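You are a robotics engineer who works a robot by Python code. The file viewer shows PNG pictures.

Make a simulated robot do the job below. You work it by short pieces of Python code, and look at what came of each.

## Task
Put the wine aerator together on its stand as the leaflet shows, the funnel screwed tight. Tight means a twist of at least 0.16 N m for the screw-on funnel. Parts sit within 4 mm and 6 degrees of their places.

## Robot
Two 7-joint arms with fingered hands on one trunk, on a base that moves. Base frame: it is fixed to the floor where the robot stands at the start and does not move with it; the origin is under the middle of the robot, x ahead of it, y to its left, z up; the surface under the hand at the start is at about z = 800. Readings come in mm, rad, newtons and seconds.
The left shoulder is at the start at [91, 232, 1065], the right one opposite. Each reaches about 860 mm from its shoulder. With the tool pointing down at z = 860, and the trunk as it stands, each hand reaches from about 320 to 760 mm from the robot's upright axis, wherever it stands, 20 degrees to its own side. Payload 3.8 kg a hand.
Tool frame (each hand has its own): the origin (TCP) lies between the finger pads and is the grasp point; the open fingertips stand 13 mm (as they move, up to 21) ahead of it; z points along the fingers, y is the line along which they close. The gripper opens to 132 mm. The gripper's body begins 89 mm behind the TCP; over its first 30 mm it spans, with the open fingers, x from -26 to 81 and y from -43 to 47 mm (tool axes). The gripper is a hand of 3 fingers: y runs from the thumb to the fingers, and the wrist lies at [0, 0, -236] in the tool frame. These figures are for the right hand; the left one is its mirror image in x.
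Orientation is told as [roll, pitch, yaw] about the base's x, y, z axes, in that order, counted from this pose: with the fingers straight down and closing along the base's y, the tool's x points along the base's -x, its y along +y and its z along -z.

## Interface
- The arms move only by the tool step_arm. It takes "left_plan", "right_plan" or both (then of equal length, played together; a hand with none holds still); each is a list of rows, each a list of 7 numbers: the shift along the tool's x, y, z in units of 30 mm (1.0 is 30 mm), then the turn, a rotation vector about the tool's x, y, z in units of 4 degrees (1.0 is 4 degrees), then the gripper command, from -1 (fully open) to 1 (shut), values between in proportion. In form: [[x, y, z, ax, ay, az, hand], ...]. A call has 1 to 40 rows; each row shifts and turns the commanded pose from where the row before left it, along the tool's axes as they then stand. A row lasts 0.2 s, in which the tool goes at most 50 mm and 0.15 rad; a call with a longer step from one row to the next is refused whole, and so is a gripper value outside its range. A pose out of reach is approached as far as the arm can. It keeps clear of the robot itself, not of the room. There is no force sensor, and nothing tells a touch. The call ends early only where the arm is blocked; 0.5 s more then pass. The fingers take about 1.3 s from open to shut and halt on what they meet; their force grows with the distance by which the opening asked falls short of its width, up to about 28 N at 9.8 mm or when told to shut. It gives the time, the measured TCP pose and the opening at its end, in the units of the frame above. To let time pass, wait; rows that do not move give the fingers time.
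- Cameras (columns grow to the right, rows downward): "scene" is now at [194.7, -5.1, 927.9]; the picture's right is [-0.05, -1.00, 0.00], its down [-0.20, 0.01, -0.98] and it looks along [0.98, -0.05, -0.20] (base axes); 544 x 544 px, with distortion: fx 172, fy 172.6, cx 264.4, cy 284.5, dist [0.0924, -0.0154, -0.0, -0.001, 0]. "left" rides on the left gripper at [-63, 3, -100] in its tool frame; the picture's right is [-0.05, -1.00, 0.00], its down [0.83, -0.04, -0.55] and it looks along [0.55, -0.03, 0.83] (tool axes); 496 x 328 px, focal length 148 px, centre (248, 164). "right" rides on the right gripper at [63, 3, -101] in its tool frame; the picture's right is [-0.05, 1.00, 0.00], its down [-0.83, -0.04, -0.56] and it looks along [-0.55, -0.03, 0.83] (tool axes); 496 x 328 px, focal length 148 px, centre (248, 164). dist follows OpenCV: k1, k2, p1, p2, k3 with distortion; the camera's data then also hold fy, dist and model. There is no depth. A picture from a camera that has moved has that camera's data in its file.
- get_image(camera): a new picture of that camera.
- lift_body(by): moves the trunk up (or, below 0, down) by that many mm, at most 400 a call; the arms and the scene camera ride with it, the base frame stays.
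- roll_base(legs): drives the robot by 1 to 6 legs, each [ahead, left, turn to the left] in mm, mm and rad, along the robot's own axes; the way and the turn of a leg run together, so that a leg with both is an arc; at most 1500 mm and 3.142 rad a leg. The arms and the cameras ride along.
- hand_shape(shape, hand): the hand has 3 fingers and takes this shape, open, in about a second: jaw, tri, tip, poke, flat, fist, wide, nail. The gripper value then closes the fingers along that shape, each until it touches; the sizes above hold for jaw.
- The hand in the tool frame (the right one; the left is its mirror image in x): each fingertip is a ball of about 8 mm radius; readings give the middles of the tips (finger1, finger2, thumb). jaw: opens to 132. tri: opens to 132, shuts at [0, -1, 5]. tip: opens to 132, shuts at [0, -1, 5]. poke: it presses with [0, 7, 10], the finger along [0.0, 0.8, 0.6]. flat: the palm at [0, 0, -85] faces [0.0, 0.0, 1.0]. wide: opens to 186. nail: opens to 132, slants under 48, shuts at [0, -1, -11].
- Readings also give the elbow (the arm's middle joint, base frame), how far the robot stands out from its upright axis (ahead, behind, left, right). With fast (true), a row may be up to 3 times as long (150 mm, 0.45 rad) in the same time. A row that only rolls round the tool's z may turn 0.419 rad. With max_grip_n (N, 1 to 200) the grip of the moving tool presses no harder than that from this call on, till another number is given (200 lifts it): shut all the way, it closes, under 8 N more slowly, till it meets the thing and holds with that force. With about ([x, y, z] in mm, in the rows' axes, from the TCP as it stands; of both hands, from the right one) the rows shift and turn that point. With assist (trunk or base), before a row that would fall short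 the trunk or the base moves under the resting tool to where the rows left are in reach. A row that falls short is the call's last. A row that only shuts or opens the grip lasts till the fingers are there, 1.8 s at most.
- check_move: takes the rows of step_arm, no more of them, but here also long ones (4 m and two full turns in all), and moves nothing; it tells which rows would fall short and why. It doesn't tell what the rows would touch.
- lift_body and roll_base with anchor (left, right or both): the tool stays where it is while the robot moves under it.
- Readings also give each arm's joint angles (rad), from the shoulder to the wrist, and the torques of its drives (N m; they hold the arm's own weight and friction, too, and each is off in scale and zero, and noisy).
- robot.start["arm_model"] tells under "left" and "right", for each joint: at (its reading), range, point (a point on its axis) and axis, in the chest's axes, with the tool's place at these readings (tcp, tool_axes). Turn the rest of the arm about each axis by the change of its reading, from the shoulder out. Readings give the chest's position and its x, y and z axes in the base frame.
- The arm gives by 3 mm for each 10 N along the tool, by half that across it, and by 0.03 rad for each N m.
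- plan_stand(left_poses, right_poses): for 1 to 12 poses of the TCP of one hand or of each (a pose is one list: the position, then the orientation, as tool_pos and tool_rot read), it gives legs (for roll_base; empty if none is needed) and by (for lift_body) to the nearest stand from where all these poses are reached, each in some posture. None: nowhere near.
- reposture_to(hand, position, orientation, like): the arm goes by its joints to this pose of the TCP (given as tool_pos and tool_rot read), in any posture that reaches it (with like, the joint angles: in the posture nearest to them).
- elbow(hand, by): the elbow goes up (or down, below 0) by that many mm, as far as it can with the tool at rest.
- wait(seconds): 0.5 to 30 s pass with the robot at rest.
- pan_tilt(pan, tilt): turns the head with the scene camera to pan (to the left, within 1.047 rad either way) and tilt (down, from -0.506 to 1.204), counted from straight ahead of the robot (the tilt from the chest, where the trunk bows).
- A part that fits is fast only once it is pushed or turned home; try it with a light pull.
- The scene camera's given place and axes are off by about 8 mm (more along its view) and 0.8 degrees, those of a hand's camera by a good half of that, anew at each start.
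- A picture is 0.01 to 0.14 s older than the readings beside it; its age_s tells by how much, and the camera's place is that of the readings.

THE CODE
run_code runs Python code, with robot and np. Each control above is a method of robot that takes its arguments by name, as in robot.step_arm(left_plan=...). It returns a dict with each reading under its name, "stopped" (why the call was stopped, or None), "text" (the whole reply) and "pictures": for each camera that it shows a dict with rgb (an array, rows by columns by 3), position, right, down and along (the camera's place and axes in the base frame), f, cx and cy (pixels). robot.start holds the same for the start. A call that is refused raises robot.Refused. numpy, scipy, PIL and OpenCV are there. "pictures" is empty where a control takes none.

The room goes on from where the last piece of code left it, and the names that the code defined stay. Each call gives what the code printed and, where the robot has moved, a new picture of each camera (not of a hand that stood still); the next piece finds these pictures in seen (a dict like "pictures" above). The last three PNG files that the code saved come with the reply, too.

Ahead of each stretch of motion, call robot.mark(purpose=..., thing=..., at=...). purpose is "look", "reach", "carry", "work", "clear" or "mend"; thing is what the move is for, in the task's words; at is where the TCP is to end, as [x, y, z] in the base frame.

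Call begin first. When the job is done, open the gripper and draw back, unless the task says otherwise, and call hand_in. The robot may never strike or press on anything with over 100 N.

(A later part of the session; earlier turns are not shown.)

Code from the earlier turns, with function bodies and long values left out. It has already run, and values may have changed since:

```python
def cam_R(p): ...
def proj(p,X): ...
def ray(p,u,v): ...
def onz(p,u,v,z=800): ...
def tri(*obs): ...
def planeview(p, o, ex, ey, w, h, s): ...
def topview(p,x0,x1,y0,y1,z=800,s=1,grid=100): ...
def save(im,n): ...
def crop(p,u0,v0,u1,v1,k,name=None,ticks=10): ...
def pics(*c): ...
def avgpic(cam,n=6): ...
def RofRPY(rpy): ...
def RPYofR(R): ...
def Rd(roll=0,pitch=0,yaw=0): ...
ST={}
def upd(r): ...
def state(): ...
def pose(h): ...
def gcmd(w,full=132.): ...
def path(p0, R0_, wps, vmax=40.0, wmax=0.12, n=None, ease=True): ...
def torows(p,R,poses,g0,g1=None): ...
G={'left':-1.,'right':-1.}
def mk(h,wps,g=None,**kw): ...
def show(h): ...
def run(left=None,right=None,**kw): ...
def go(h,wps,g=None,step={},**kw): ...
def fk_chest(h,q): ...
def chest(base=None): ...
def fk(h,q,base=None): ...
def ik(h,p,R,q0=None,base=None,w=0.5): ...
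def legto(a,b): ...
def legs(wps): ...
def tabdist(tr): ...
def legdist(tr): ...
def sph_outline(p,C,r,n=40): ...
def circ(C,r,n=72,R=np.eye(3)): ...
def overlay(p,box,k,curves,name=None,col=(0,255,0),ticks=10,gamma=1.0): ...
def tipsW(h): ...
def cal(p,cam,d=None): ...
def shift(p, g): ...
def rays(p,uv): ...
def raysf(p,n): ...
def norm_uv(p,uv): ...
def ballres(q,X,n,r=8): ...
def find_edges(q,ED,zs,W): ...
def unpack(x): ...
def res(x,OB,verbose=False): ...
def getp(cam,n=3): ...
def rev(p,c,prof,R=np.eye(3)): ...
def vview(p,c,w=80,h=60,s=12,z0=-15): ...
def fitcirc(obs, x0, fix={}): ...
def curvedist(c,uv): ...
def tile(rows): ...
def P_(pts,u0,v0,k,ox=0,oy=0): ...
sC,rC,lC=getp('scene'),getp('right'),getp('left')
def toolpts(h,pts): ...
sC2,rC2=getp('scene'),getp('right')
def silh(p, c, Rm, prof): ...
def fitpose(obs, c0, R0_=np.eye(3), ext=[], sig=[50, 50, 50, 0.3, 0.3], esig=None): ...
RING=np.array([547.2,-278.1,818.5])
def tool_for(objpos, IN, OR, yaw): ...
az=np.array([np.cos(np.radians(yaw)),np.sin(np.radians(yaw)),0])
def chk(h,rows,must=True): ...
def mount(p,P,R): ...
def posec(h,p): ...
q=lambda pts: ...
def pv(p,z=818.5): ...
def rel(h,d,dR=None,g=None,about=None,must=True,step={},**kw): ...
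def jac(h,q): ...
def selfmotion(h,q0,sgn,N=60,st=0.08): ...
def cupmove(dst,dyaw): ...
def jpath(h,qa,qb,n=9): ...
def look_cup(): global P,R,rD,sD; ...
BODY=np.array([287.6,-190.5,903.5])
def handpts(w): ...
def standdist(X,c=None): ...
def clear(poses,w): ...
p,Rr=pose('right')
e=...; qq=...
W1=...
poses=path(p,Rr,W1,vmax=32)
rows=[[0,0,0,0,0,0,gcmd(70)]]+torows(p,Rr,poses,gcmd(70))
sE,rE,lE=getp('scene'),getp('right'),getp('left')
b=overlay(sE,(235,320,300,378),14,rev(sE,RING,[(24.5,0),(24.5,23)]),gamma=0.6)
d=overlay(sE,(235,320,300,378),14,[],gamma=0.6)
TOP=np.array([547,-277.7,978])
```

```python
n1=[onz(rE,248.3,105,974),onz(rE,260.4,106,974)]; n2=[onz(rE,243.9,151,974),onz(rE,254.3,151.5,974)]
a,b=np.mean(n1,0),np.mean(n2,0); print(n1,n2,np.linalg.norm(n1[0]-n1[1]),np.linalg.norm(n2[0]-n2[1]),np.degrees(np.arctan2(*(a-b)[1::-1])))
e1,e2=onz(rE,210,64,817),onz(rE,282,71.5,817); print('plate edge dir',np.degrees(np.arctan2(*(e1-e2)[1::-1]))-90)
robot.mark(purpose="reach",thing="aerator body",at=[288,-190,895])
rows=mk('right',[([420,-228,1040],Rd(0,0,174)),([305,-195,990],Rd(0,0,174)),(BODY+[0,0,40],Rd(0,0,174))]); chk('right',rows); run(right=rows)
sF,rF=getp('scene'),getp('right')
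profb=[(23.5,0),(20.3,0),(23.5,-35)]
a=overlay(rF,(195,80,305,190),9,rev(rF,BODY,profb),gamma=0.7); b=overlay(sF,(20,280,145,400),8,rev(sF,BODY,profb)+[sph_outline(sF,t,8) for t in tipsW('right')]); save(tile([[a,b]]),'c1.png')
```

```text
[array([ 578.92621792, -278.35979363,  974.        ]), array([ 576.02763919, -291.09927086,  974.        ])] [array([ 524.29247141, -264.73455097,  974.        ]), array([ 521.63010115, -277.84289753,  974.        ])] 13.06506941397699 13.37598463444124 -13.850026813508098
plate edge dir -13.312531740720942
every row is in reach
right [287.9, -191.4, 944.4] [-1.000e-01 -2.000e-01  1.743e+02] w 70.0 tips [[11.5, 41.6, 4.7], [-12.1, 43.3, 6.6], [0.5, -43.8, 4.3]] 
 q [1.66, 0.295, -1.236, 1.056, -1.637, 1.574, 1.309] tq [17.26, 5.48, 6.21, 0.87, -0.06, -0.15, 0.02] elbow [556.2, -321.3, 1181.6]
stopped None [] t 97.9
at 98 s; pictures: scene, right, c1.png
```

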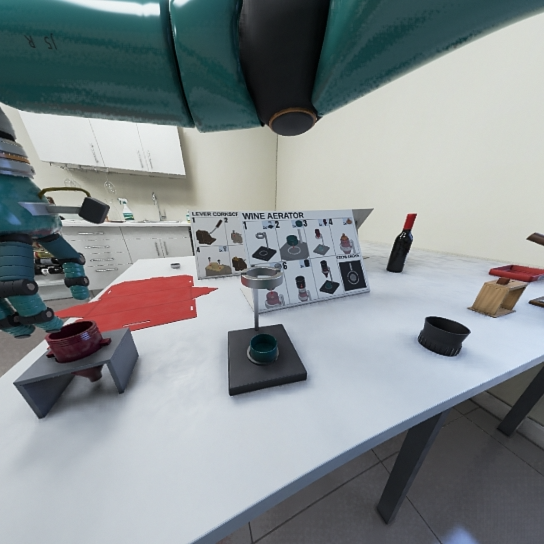

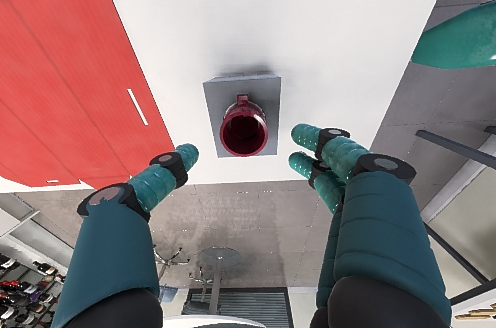

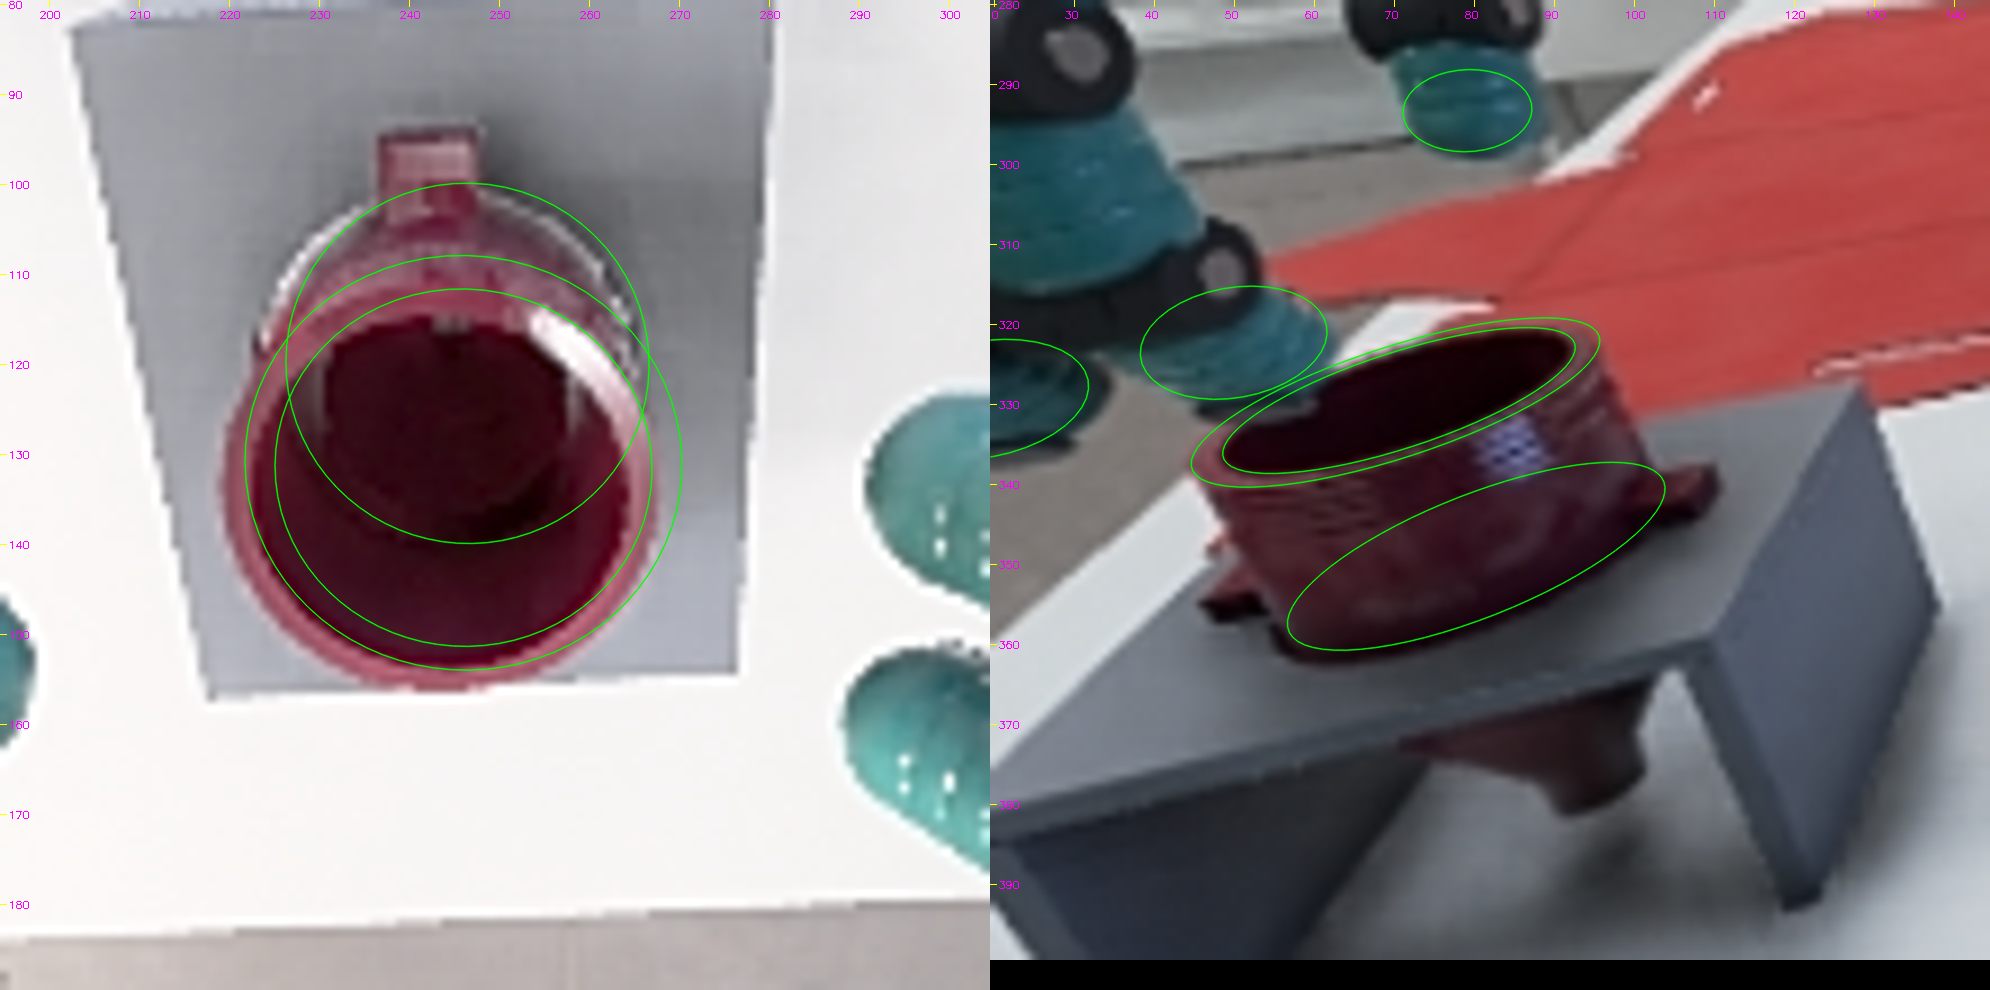

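```python
q=lambda pts:P_(pts,195,80,9)
print(fitcirc([(rF,q([(220,490),(660,480),(440,691),(290,635),(590,635),(440,285)]))],[286,-188,903.5,23.5],{2:903.5}))
f,e=fitcirc([(rF,q([(250,490),(631,485),(440,667),(440,313),(310,620),(570,620)]))],[286,-188,903.5,20.3],{2:903.5}); print(f,e)
BODY=np.array([f[0],f[1],903.5])
lug=[onz(rF,*q([(380,143)])[0],874),onz(rF,*q([(478,140)])[0],874)]; m=np.mean(lug,0)-BODY; print(lug,np.linalg.norm(lug[0]-lug[1]),np.linalg.norm(m[:2]),np.degrees(np.arctan2(m[1],m[0])))
overlay(rF,(212,100,275,162),16,rev(rF,BODY,[(20.5,-22),(20.5,-26),(20.5,-30)]),'c2.png',gamma=0.4)
P,R=posec('right',rF); tg=BODY+[0,0,-13+4.7]-R@[0,-0.3,0]; print(P,tg)
rel('right',tg-P,g=gcmd(62),vmax=20)
sF2,rF2=getp('scene'),getp('right'); P,R=posec('right',rF2); print(P)
a=overlay(rF2,(185,100,315,205),8,rev(rF2,BODY,profb),gamma=0.7); b=overlay(sF2,(20,290,145,400),7,rev(sF2,BODY,profb)); save(tile([[a,b]]),'c1.png')
```

```text
(array([ 285.1, -187.5,  903.5,   23.7]), array([ 0.1,  0.3, -0.1,  0.1, -0.2, -0.2]))
[ 285.4 -187.6  903.5   20.6] [-0.   0.2 -0.1 -0.1  0.2 -0.2]
[array([ 317.50573196, -185.28392362,  874.        ]), array([ 316.12009991, -196.39806546,  874.        ])] 11.200184153486823 31.57966645177093 -5.890589244643101
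[ 287.36951373 -189.83233471  943.40531271] [ 285.37054852 -187.89855071  895.19970783]
every row is in reach
right [286.2, -189.5, 898.3] [-1.000e-01 -2.000e-01  1.742e+02] w 61.7 tips [[12.4, 38.4, 6.0], [-11.2, 38.6, 5.5], [-0.6, -40.3, 4.3]] 
 q [1.599, 0.255, -1.276, 1.007, -1.676, 1.501, 1.285] tq [17.9, 4.42, 5.85, 0.88, -0.02, -0.13, -0.04] elbow [550.6, -329.6, 1154.2]
stopped None [] t 99.1
[ 286.69973579 -187.79381609  895.82480885]
at 99 s; pictures: scene, right, c2.png, c1.png
```

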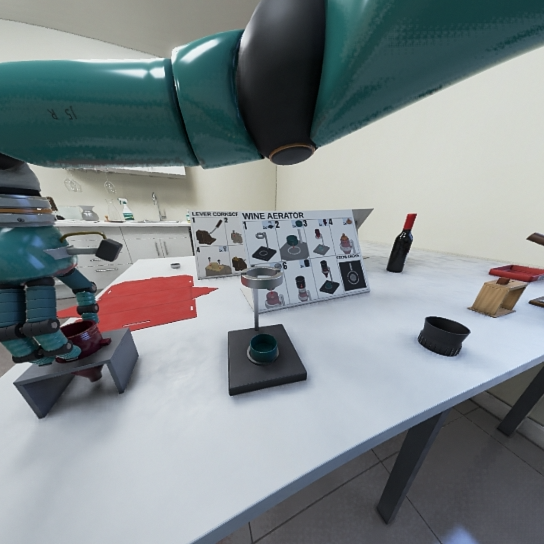

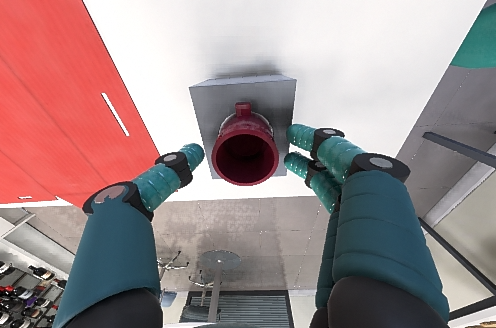

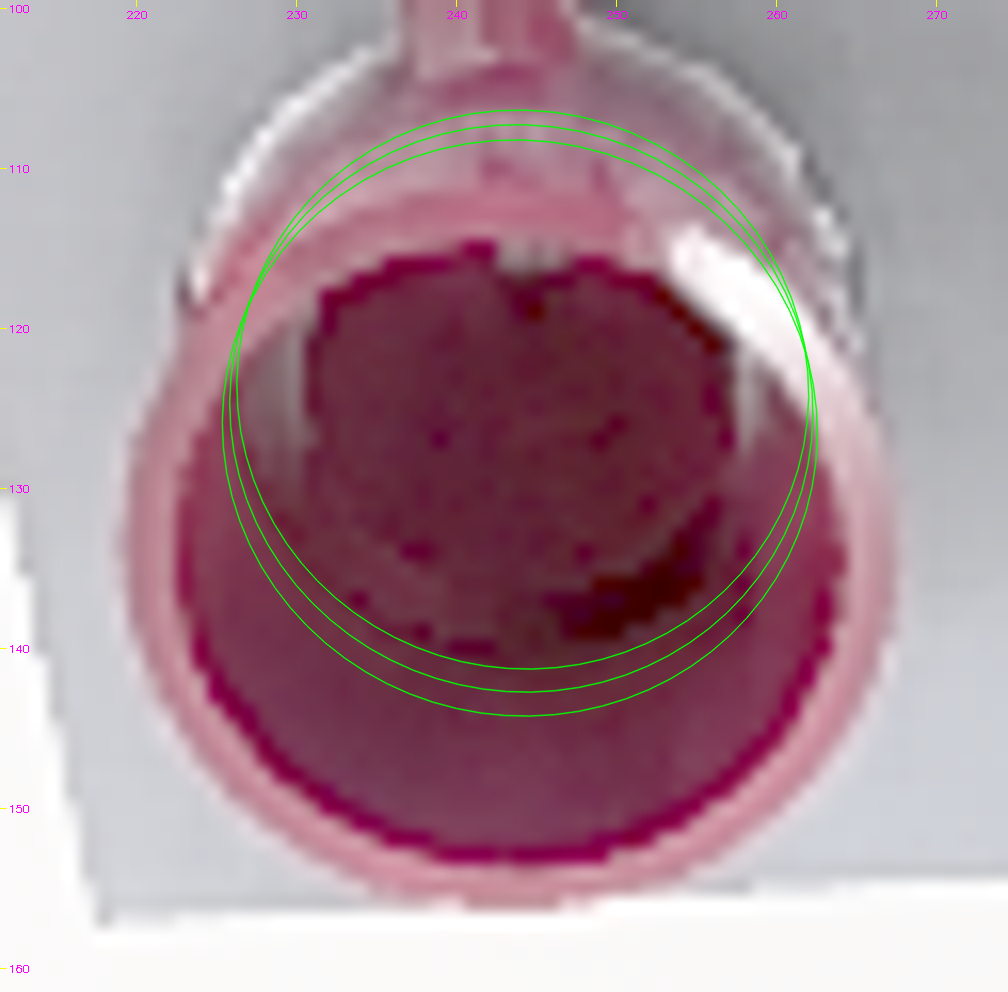

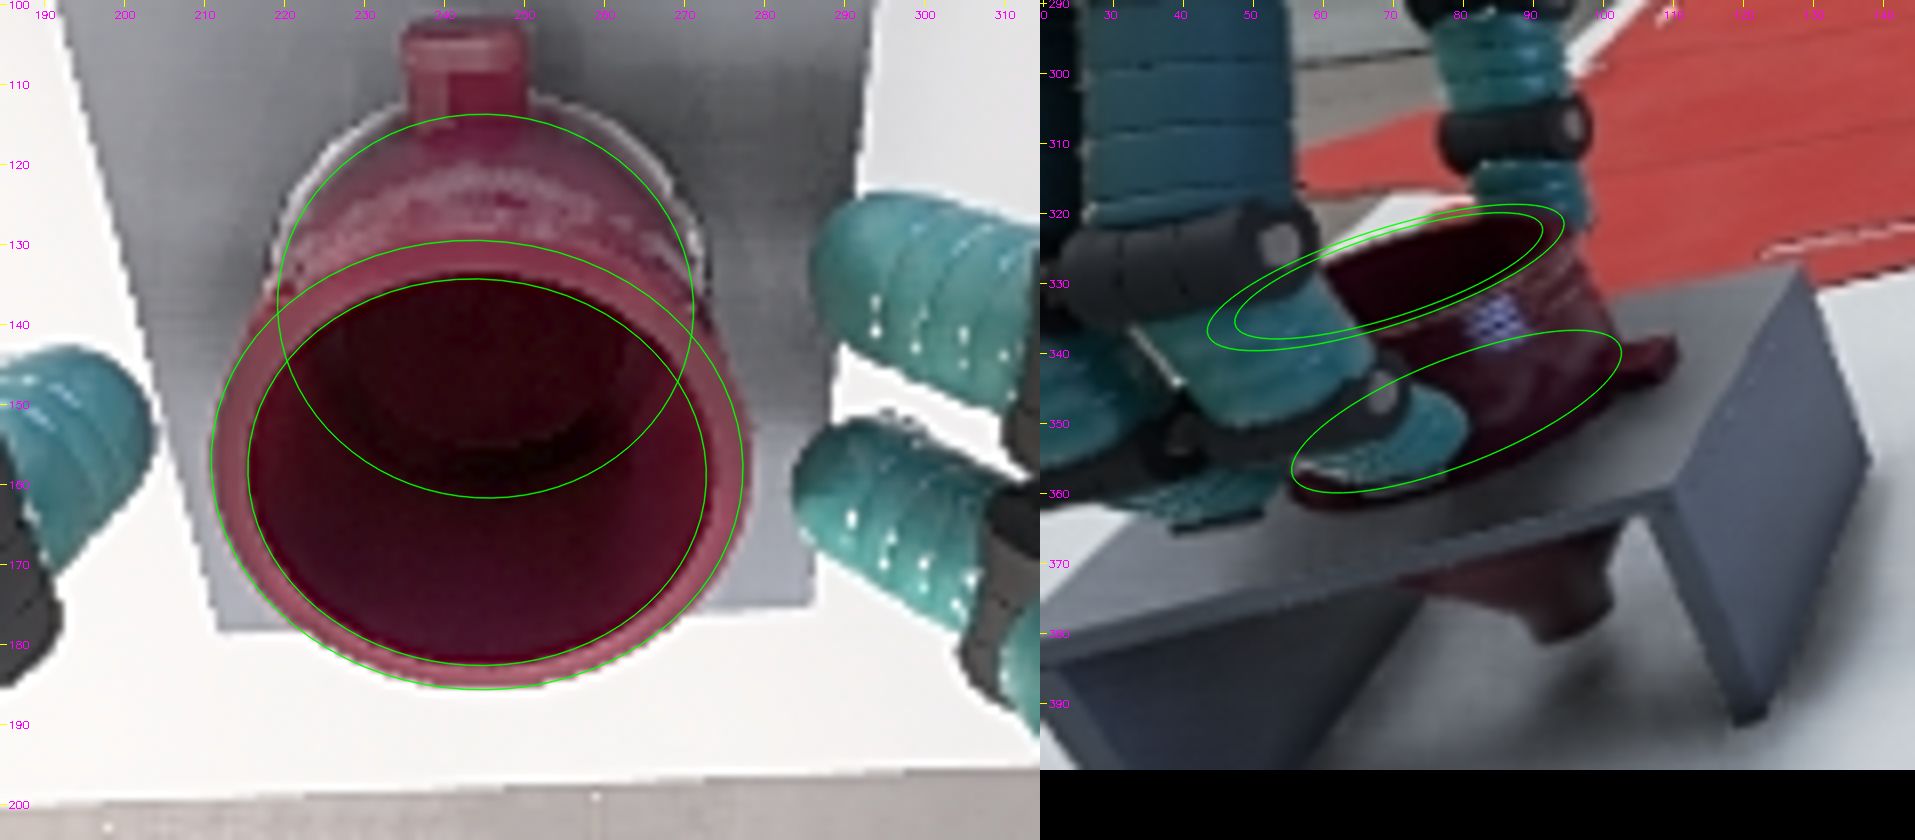

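```python
p,Rr=pose('right'); d=Rr.T@np.array([-1.0,0,-0.5])/30
run(right=[[*d,0,0,0,G['right']],[0,0,0,0,0,0,1.0]],max_grip_n=12)
rF3=getp('right'); Pg,Rg_=posec('right',rF3)
robot.mark(purpose="carry",thing="aerator body",at=[286,-189,990])
p,Rr=pose('right')
rows=torows(p,Rr,[(p+[0,0,z],Rr) for z in(4,11,22,38,58,78,92,98)],1.0); chk('right',rows); run(right=rows)
sF4,rF4=getp('scene'),getp('right'); P,R=posec('right',rF4)
BIN=Rg_.T@(BODY-Pg); BR=Rg_.T
a=overlay(rF3,(195,92,295,195),8,rev(rF3,BODY,profb),gamma=0.7); c=overlay(rF4,(195,92,295,195),8,rev(rF4,P+R@BIN,profb,R@BR),gamma=0.7)
b=overlay(sF4,(0,215,145,400),6,rev(sF4,P+R@BIN,profb+[(6,-100)],R@BR)); save(tile([[a,c]]),'c1.png'); save(b,'c2.png')
```

```text
right [286.0, -188.6, 896.1] [-1.000e-01 -2.000e-01  1.743e+02] w 40.4 tips [[11.6, 27.6, 5.1], [-12.1, 27.6, 4.9], [-0.2, -27.9, 3.9]] 
 q [1.6, 0.251, -1.276, 1.004, -1.677, 1.501, 1.285] tq [18.25, 4.83, 5.92, 0.42, 0.06, -0.06, -0.03] elbow [553.6, -326.1, 1153.7]
stopped None [] t 101.0
every row is in reach
right [286.1, -190.4, 994.3] [  0.   -0.3 174.3] w 40.3 tips [[11.6, 27.6, 5.1], [-12.1, 27.6, 4.9], [-0.2, -27.9, 3.9]] 
 q [1.74, 0.304, -1.203, 1.028, -1.585, 1.641, 1.297] tq [19.04, 6.1, 6.27, 0.72, 0.08, -0.03, 0.02] elbow [549.9, -325.9, 1208.2]
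stopped None [] t 103.0
at 103 s; pictures: scene, right, c1.png, c2.png
```

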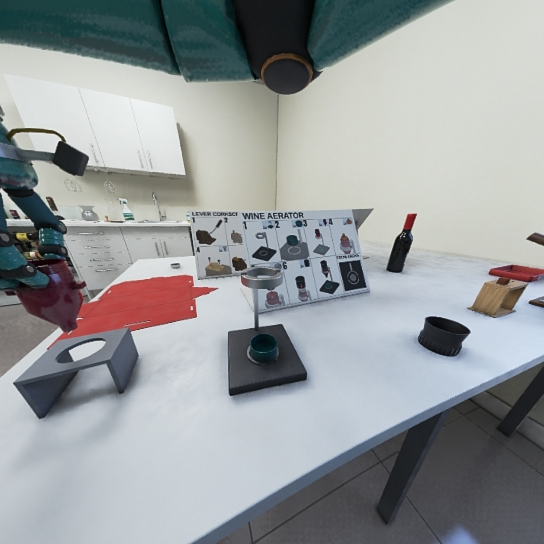

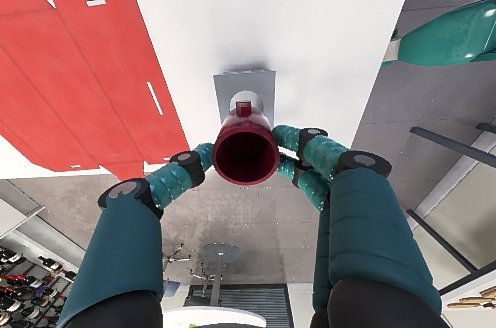

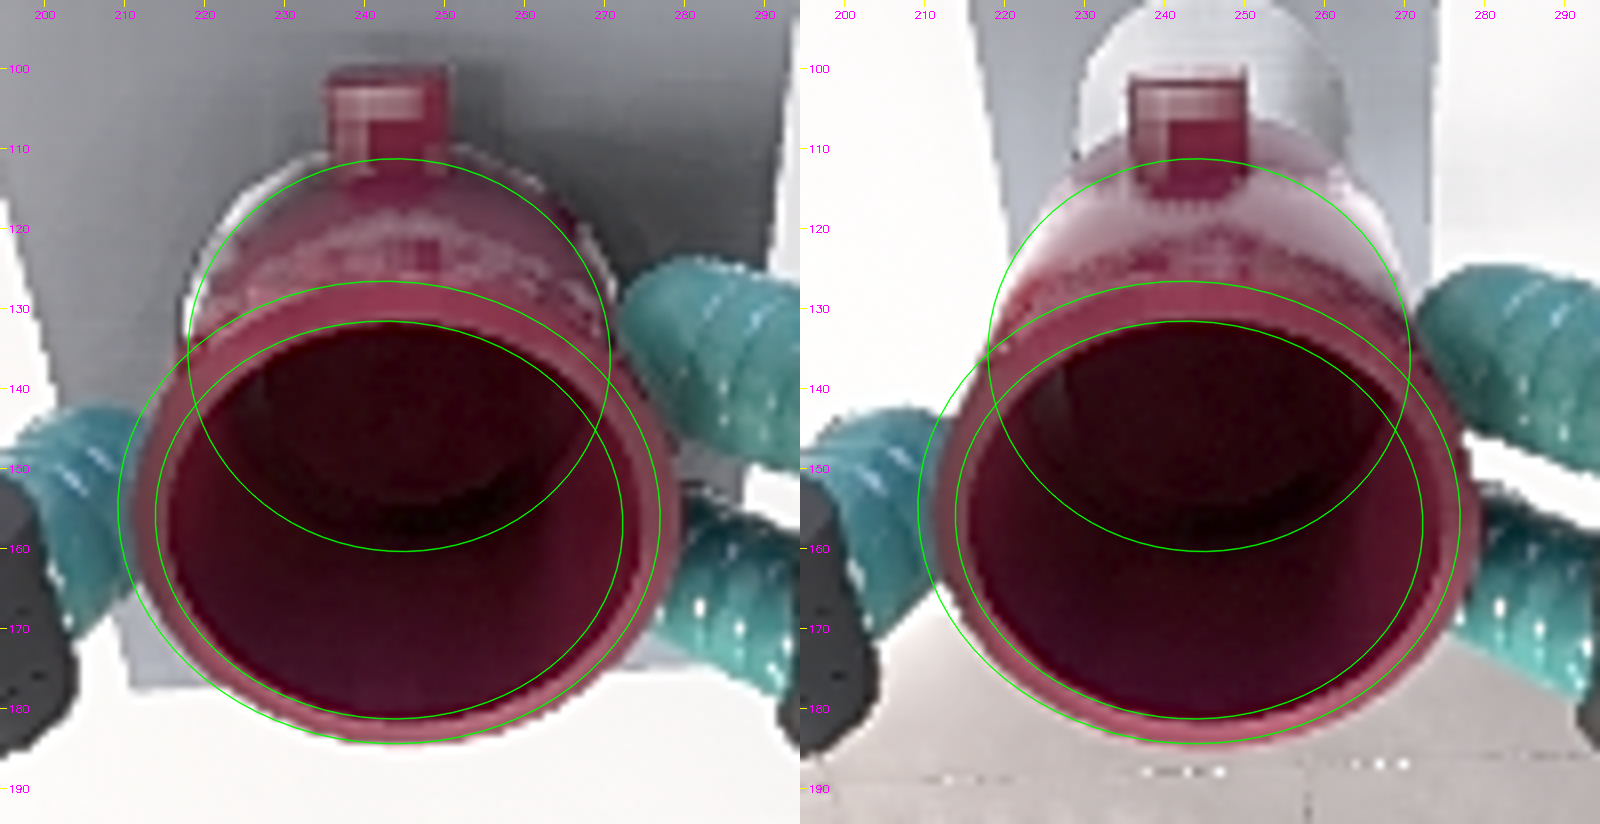

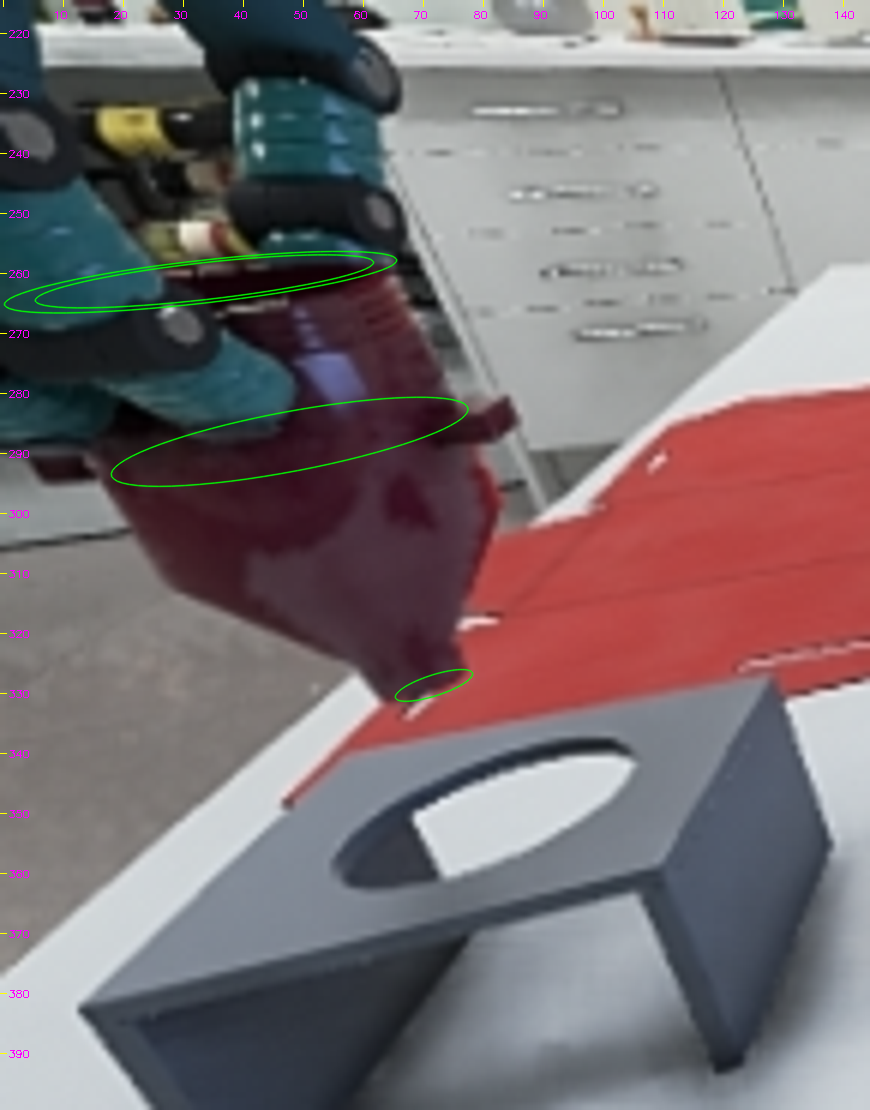

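```python
BIN=BIN+[0,1.0,0]
Rb=Rd(0,0,166.7); TOP=np.array([547,-277.5,978.])
def tb(z): return TOP+[0,0,z]-Rb@BIN
off=pose('right')[0]-P  # readings minus camera-derived
robot.mark(purpose="carry",thing="aerator body",at=tb(31).round().tolist())
rows=mk('right',[([360,-215,1075],Rd(0,0,172)),([490,-260,1098],Rd(0,0,168)),(tb(118)+off,Rb),(tb(70)+off,Rb)],vmax=32); 
p,Rr=pose('right'); ps_=path(p,Rr,[([360,-215,1075],Rd(0,0,172)),([490,-260,1098],Rd(0,0,168)),(tb(118)+off,Rb),(tb(70)+off,Rb)],vmax=32); print([a.round().tolist() for a,b in ps_])
ps_=path(p,Rr,[([360,-215,1075],Rd(0,0,172)),([490,-260,1100],Rd(0,0,168)),(tb(120)+off,Rb)],vmax=34)
ps_+=[(tb(z)+off,Rb) for z in(110,95,80,72)]
rows=torows(p,Rr,ps_,1.0); chk('right',rows); run(right=rows)
PB=[(23.5,0),(23.5,-55),(6,-90),(6,-100)]
def look_body():
    global sG,rG,lG,P,R
    sG,rG,lG=getp('scene'),getp('right'),getp('left'); P,R=posec('right',rG); c=P+R@BIN; print('rim',c)
    a=overlay(rG,(195,65,295,195),8,rev(rG,c,profb,R@BR)+rev(rG,TOP,[(33.5,0),(24.5,0)]),gamma=1.2)
    b=overlay(sG,(228,215,298,315),10,rev(sG,c,PB,R@BR)+rev(sG,TOP,[(33.5,0),(24.5,0)]),gamma=0.7); 
    d=overlay(sG,(228,215,298,315),10,[],gamma=0.7); save(tile([[a,b]]),'c1.png'); save(tile([[d,crop(lG,385,135,460,200,10)]]),'c2.png')
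look_body()
```

```text
[[293.0, -193.0, 1006.0], [307.0, -197.0, 1027.0], [326.0, -204.0, 1051.0], [347.0, -211.0, 1069.0], [370.0, -218.0, 1078.0], [396.0, -227.0, 1086.0], [424.0, -237.0, 1092.0], [453.0, -247.0, 1096.0], [482.0, -257.0, 1098.0], [514.0, -268.0, 1097.0], [544.0, -278.0, 1091.0], [547.0, -279.0, 1075.0], [547.0, -279.0, 1052.0], [547.0, -279.0, 1040.0]]
every row is in reach
right [544.2, -276.6, 1043.1] [-1.000e-01  2.000e-01  1.667e+02] w 40.3 tips [[11.6, 27.6, 5.1], [-12.1, 27.6, 4.9], [-0.2, -27.9, 3.9]] 
 q [1.634, 1.201, -1.166, 2.023, -1.347, 1.63, 1.552] tq [14.01, 4.9, 7.19, -0.9, 0.11, 0.01, 0.01] elbow [826.0, -381.1, 1258.0]
stopped None [] t 106.7
rim [ 544.73447269 -275.76633766 1050.7873706 ]
at 107 s; pictures: scene, right, c1.png, c2.png
```

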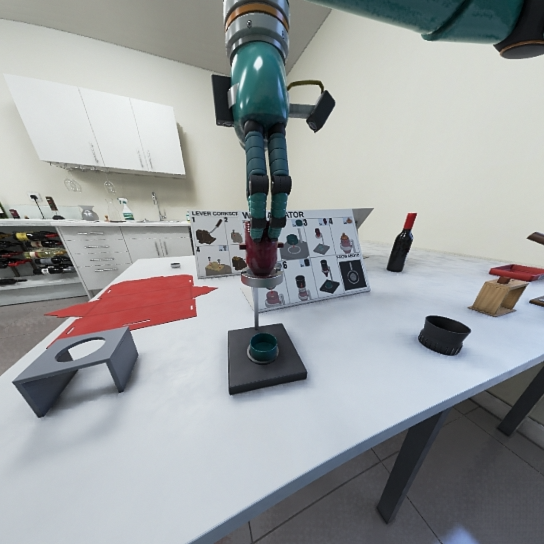

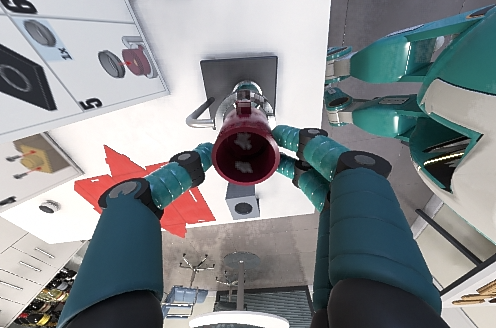

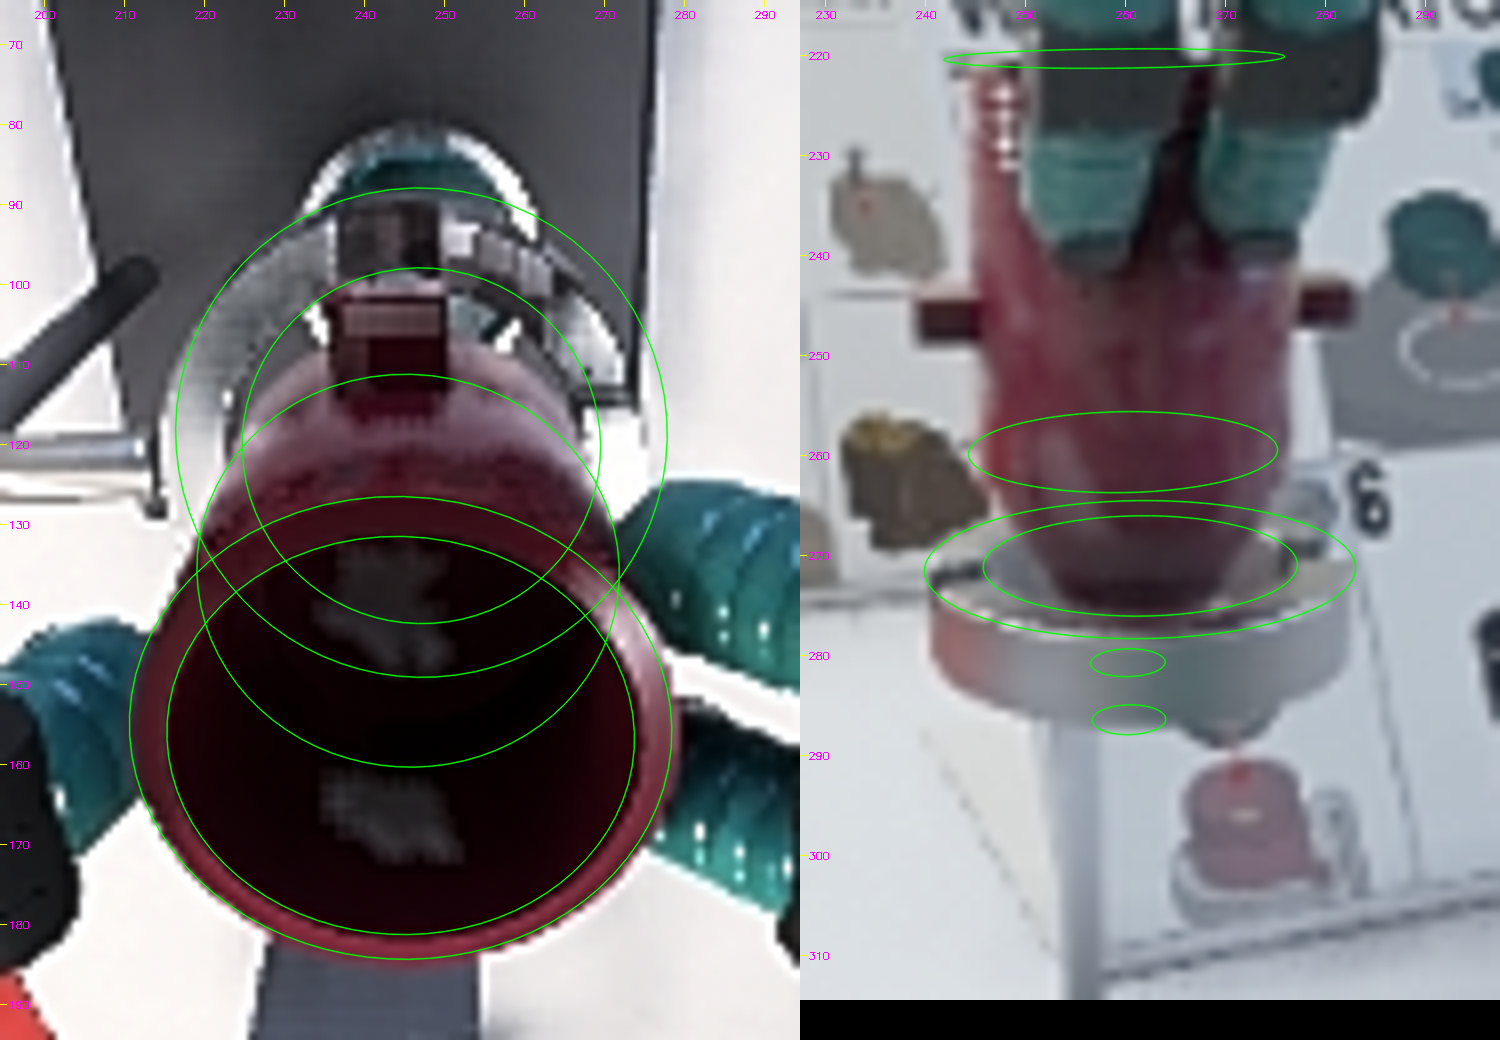

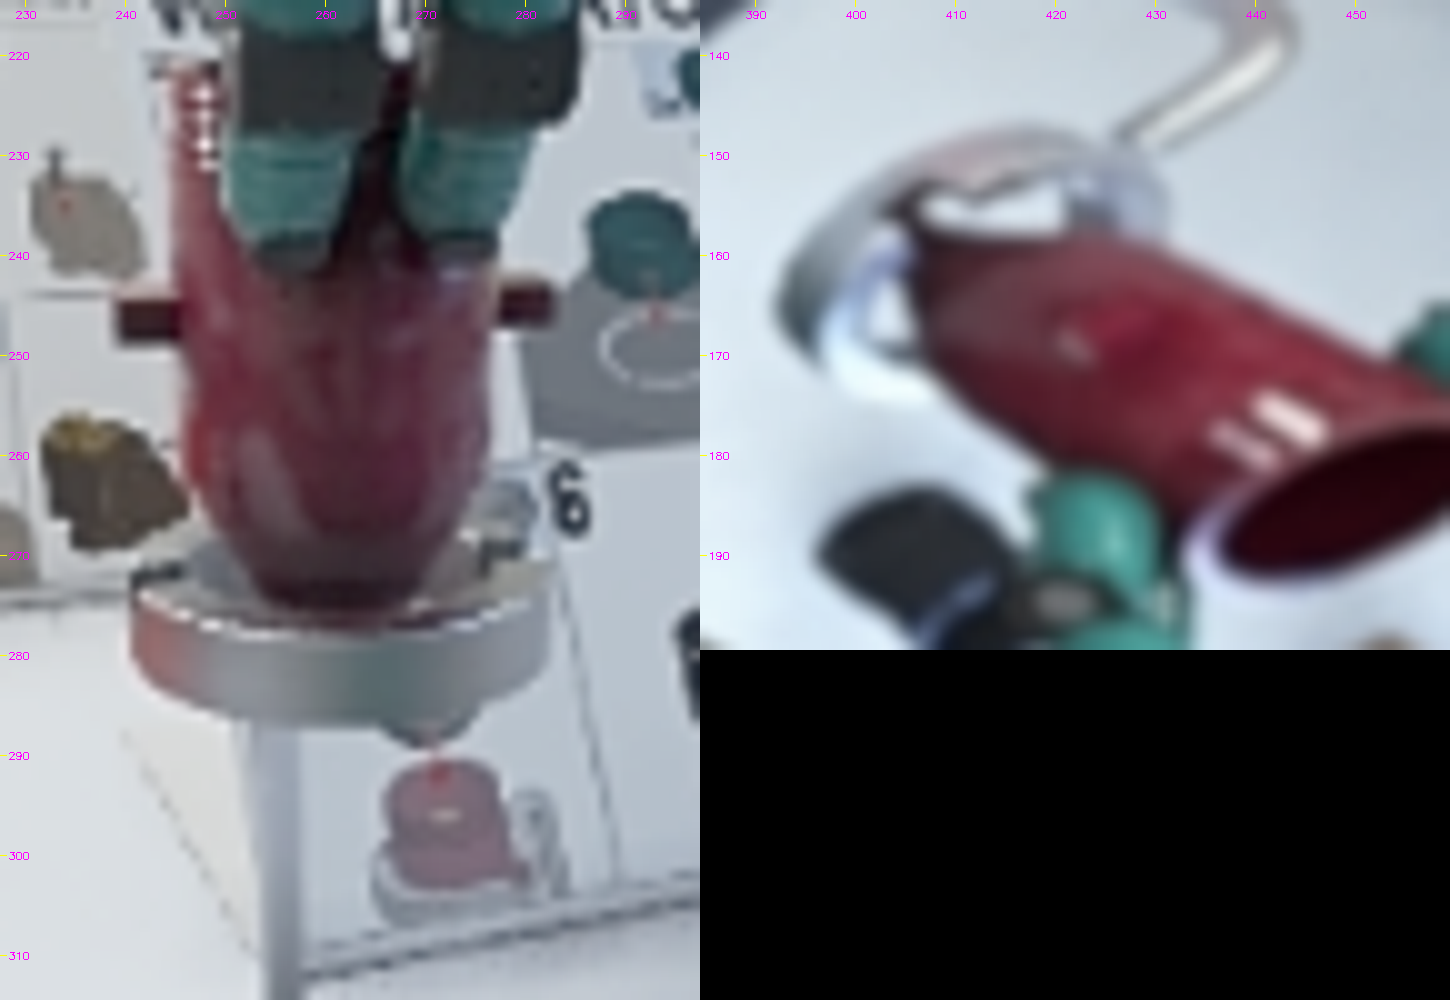

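```python
p,Rr=pose('right')
run(right=torows(p,Rr,[(p-[0,0,z],Rr) for z in(5,11,17,23,29,33)],1.0))
TOP=np.array([545,-276,978.])
look_body()
```

```text
right [544.9, -278.9, 1009.4] [ -0.2   0.2 166.7] w 39.9 tips [[11.6, 27.6, 5.1], [-12.1, 27.6, 4.9], [0.1, -28.9, 4.2]] 
 q [1.569, 1.194, -1.194, 2.049, -1.419, 1.576, 1.56] tq [12.32, 4.31, 5.83, -0.02, 0.59, 0.17, -0.09] elbow [827.1, -378.7, 1237.2]
stopped None [] t 108.2
rim [ 546.21387551 -277.05930783 1016.42194385]
at 108 s; pictures: scene, right, c1.png, c2.png
```

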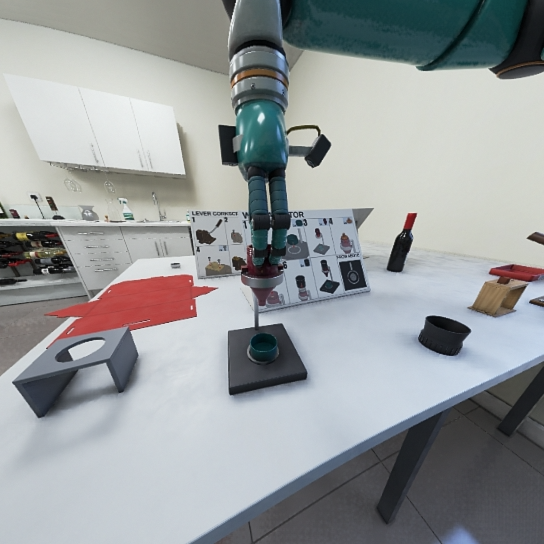

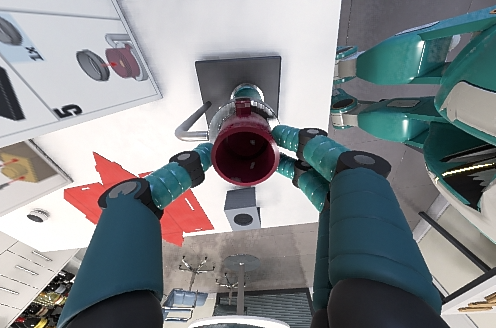

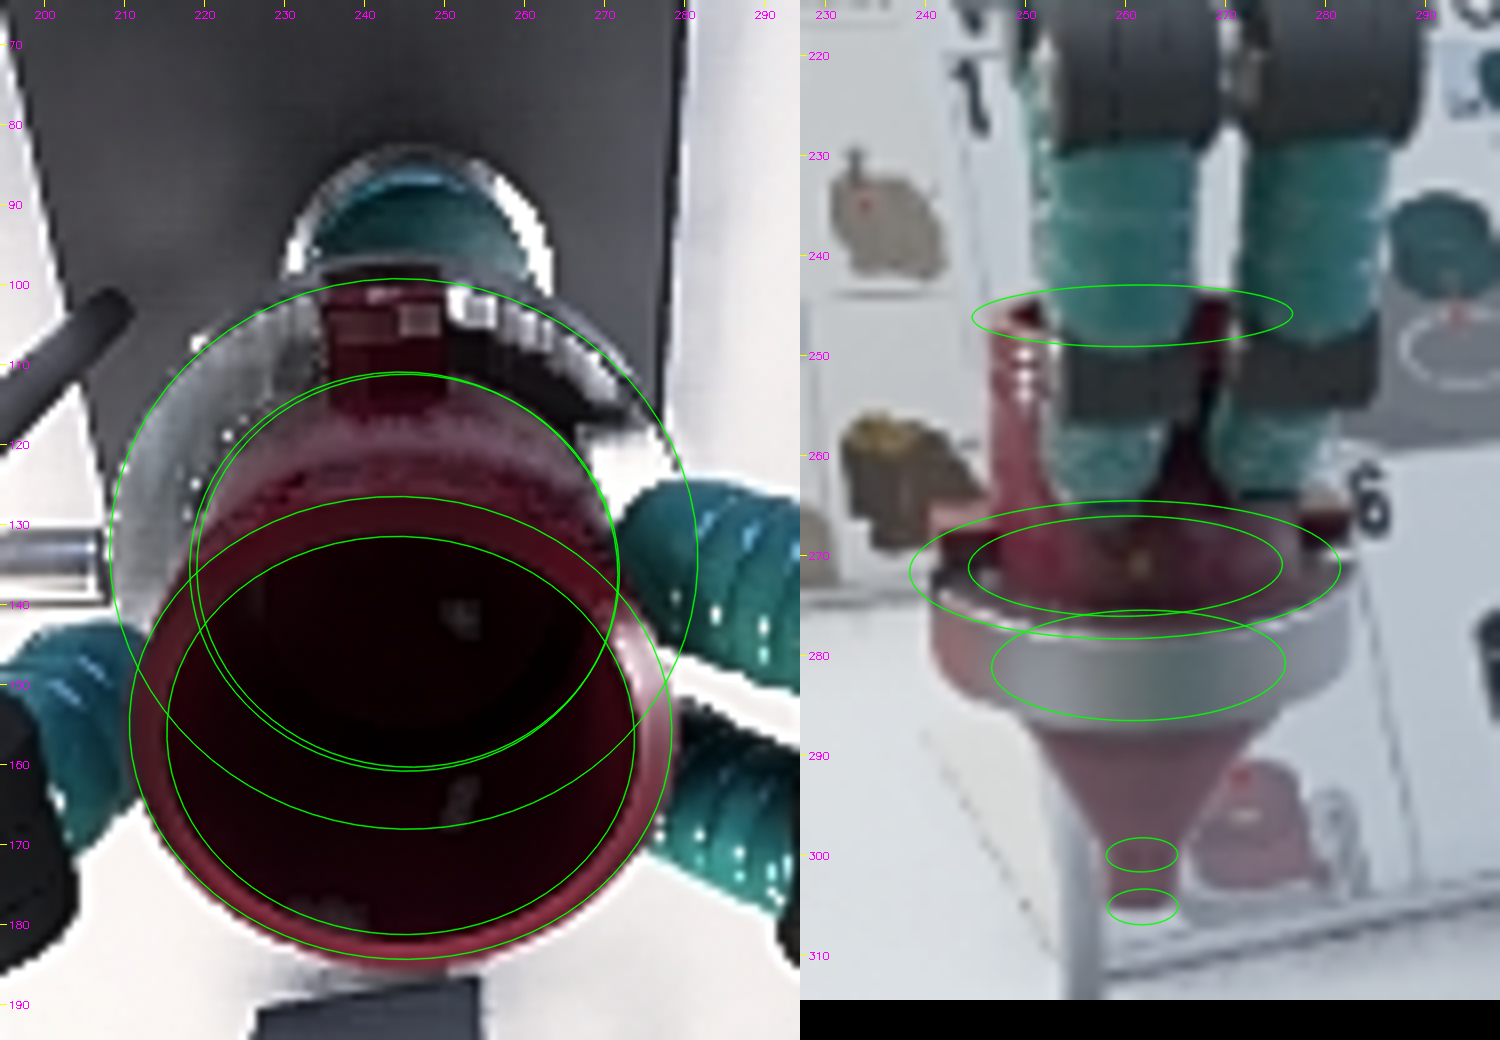

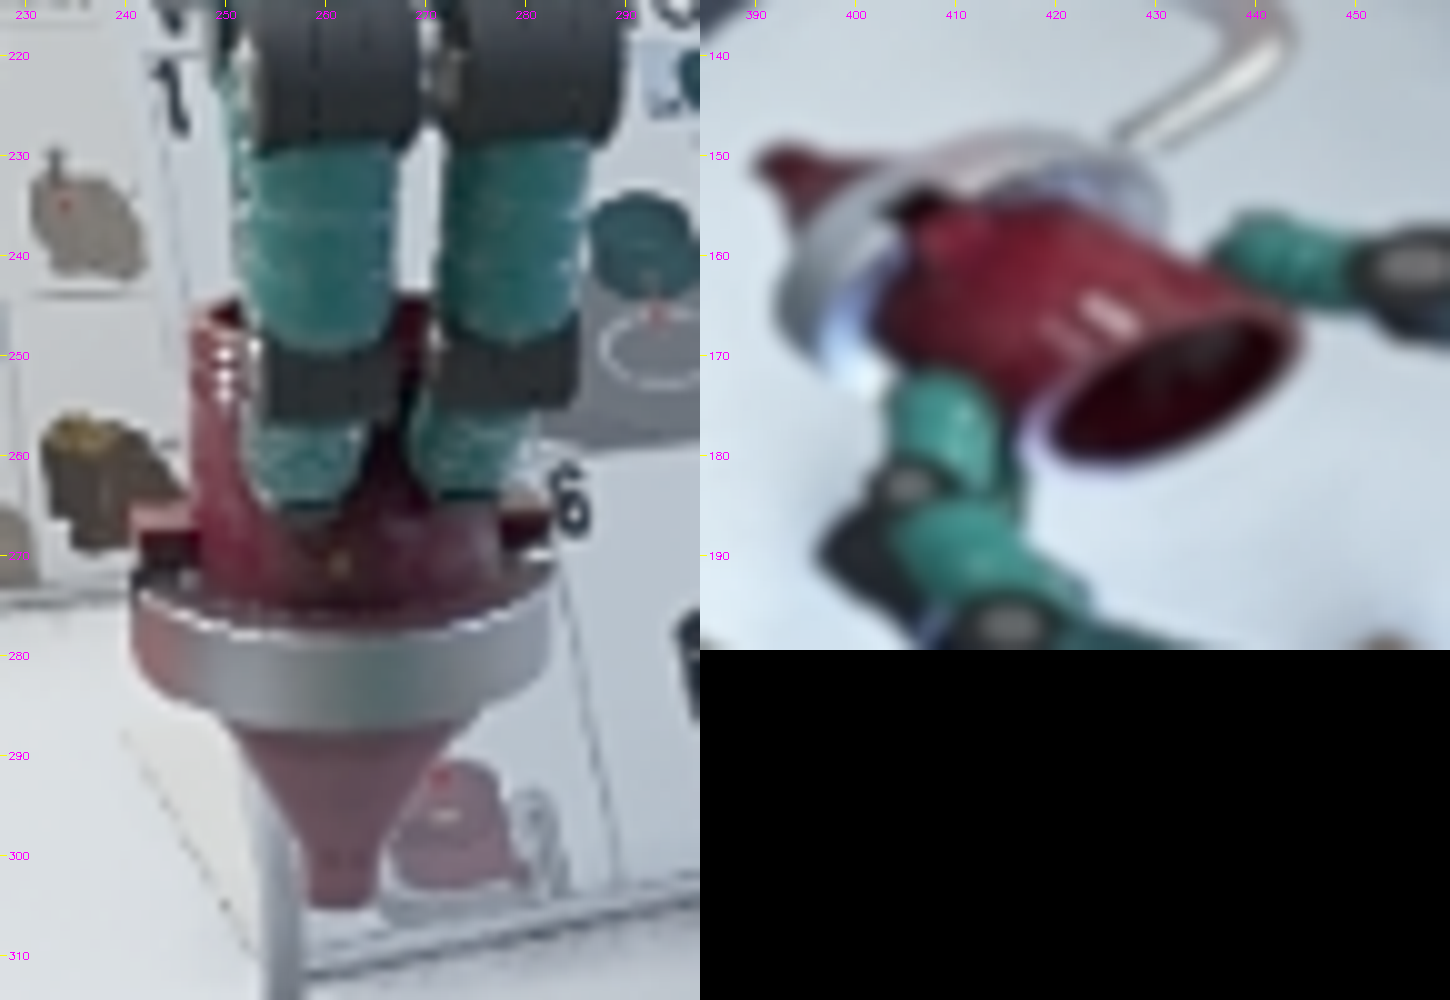

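```python
p,Rr=pose('right'); s_=-Rr[:,1]*0.7
run(right=torows(p,Rr,[(p+s_-[0,0,z],Rr) for z in(1,3.5,6,7.5)],1.0))
look_body()
```

```text
right [546.2, -277.6, 1001.2] [-1.000e-01  2.000e-01  1.667e+02] w 39.9 tips [[11.6, 27.6, 5.1], [-12.6, 27.3, 4.9], [0.1, -28.9, 4.2]] 
 q [1.557, 1.19, -1.199, 2.051, -1.433, 1.566, 1.559] tq [12.69, 4.53, 5.83, -0.18, 0.21, 0.24, 0.0] elbow [827.0, -380.3, 1236.7]
stopped None [] t 109.3
rim [ 547.58097996 -275.56516163 1010.0010024 ]
at 109 s; pictures: scene, right, c1.png, c2.png
```

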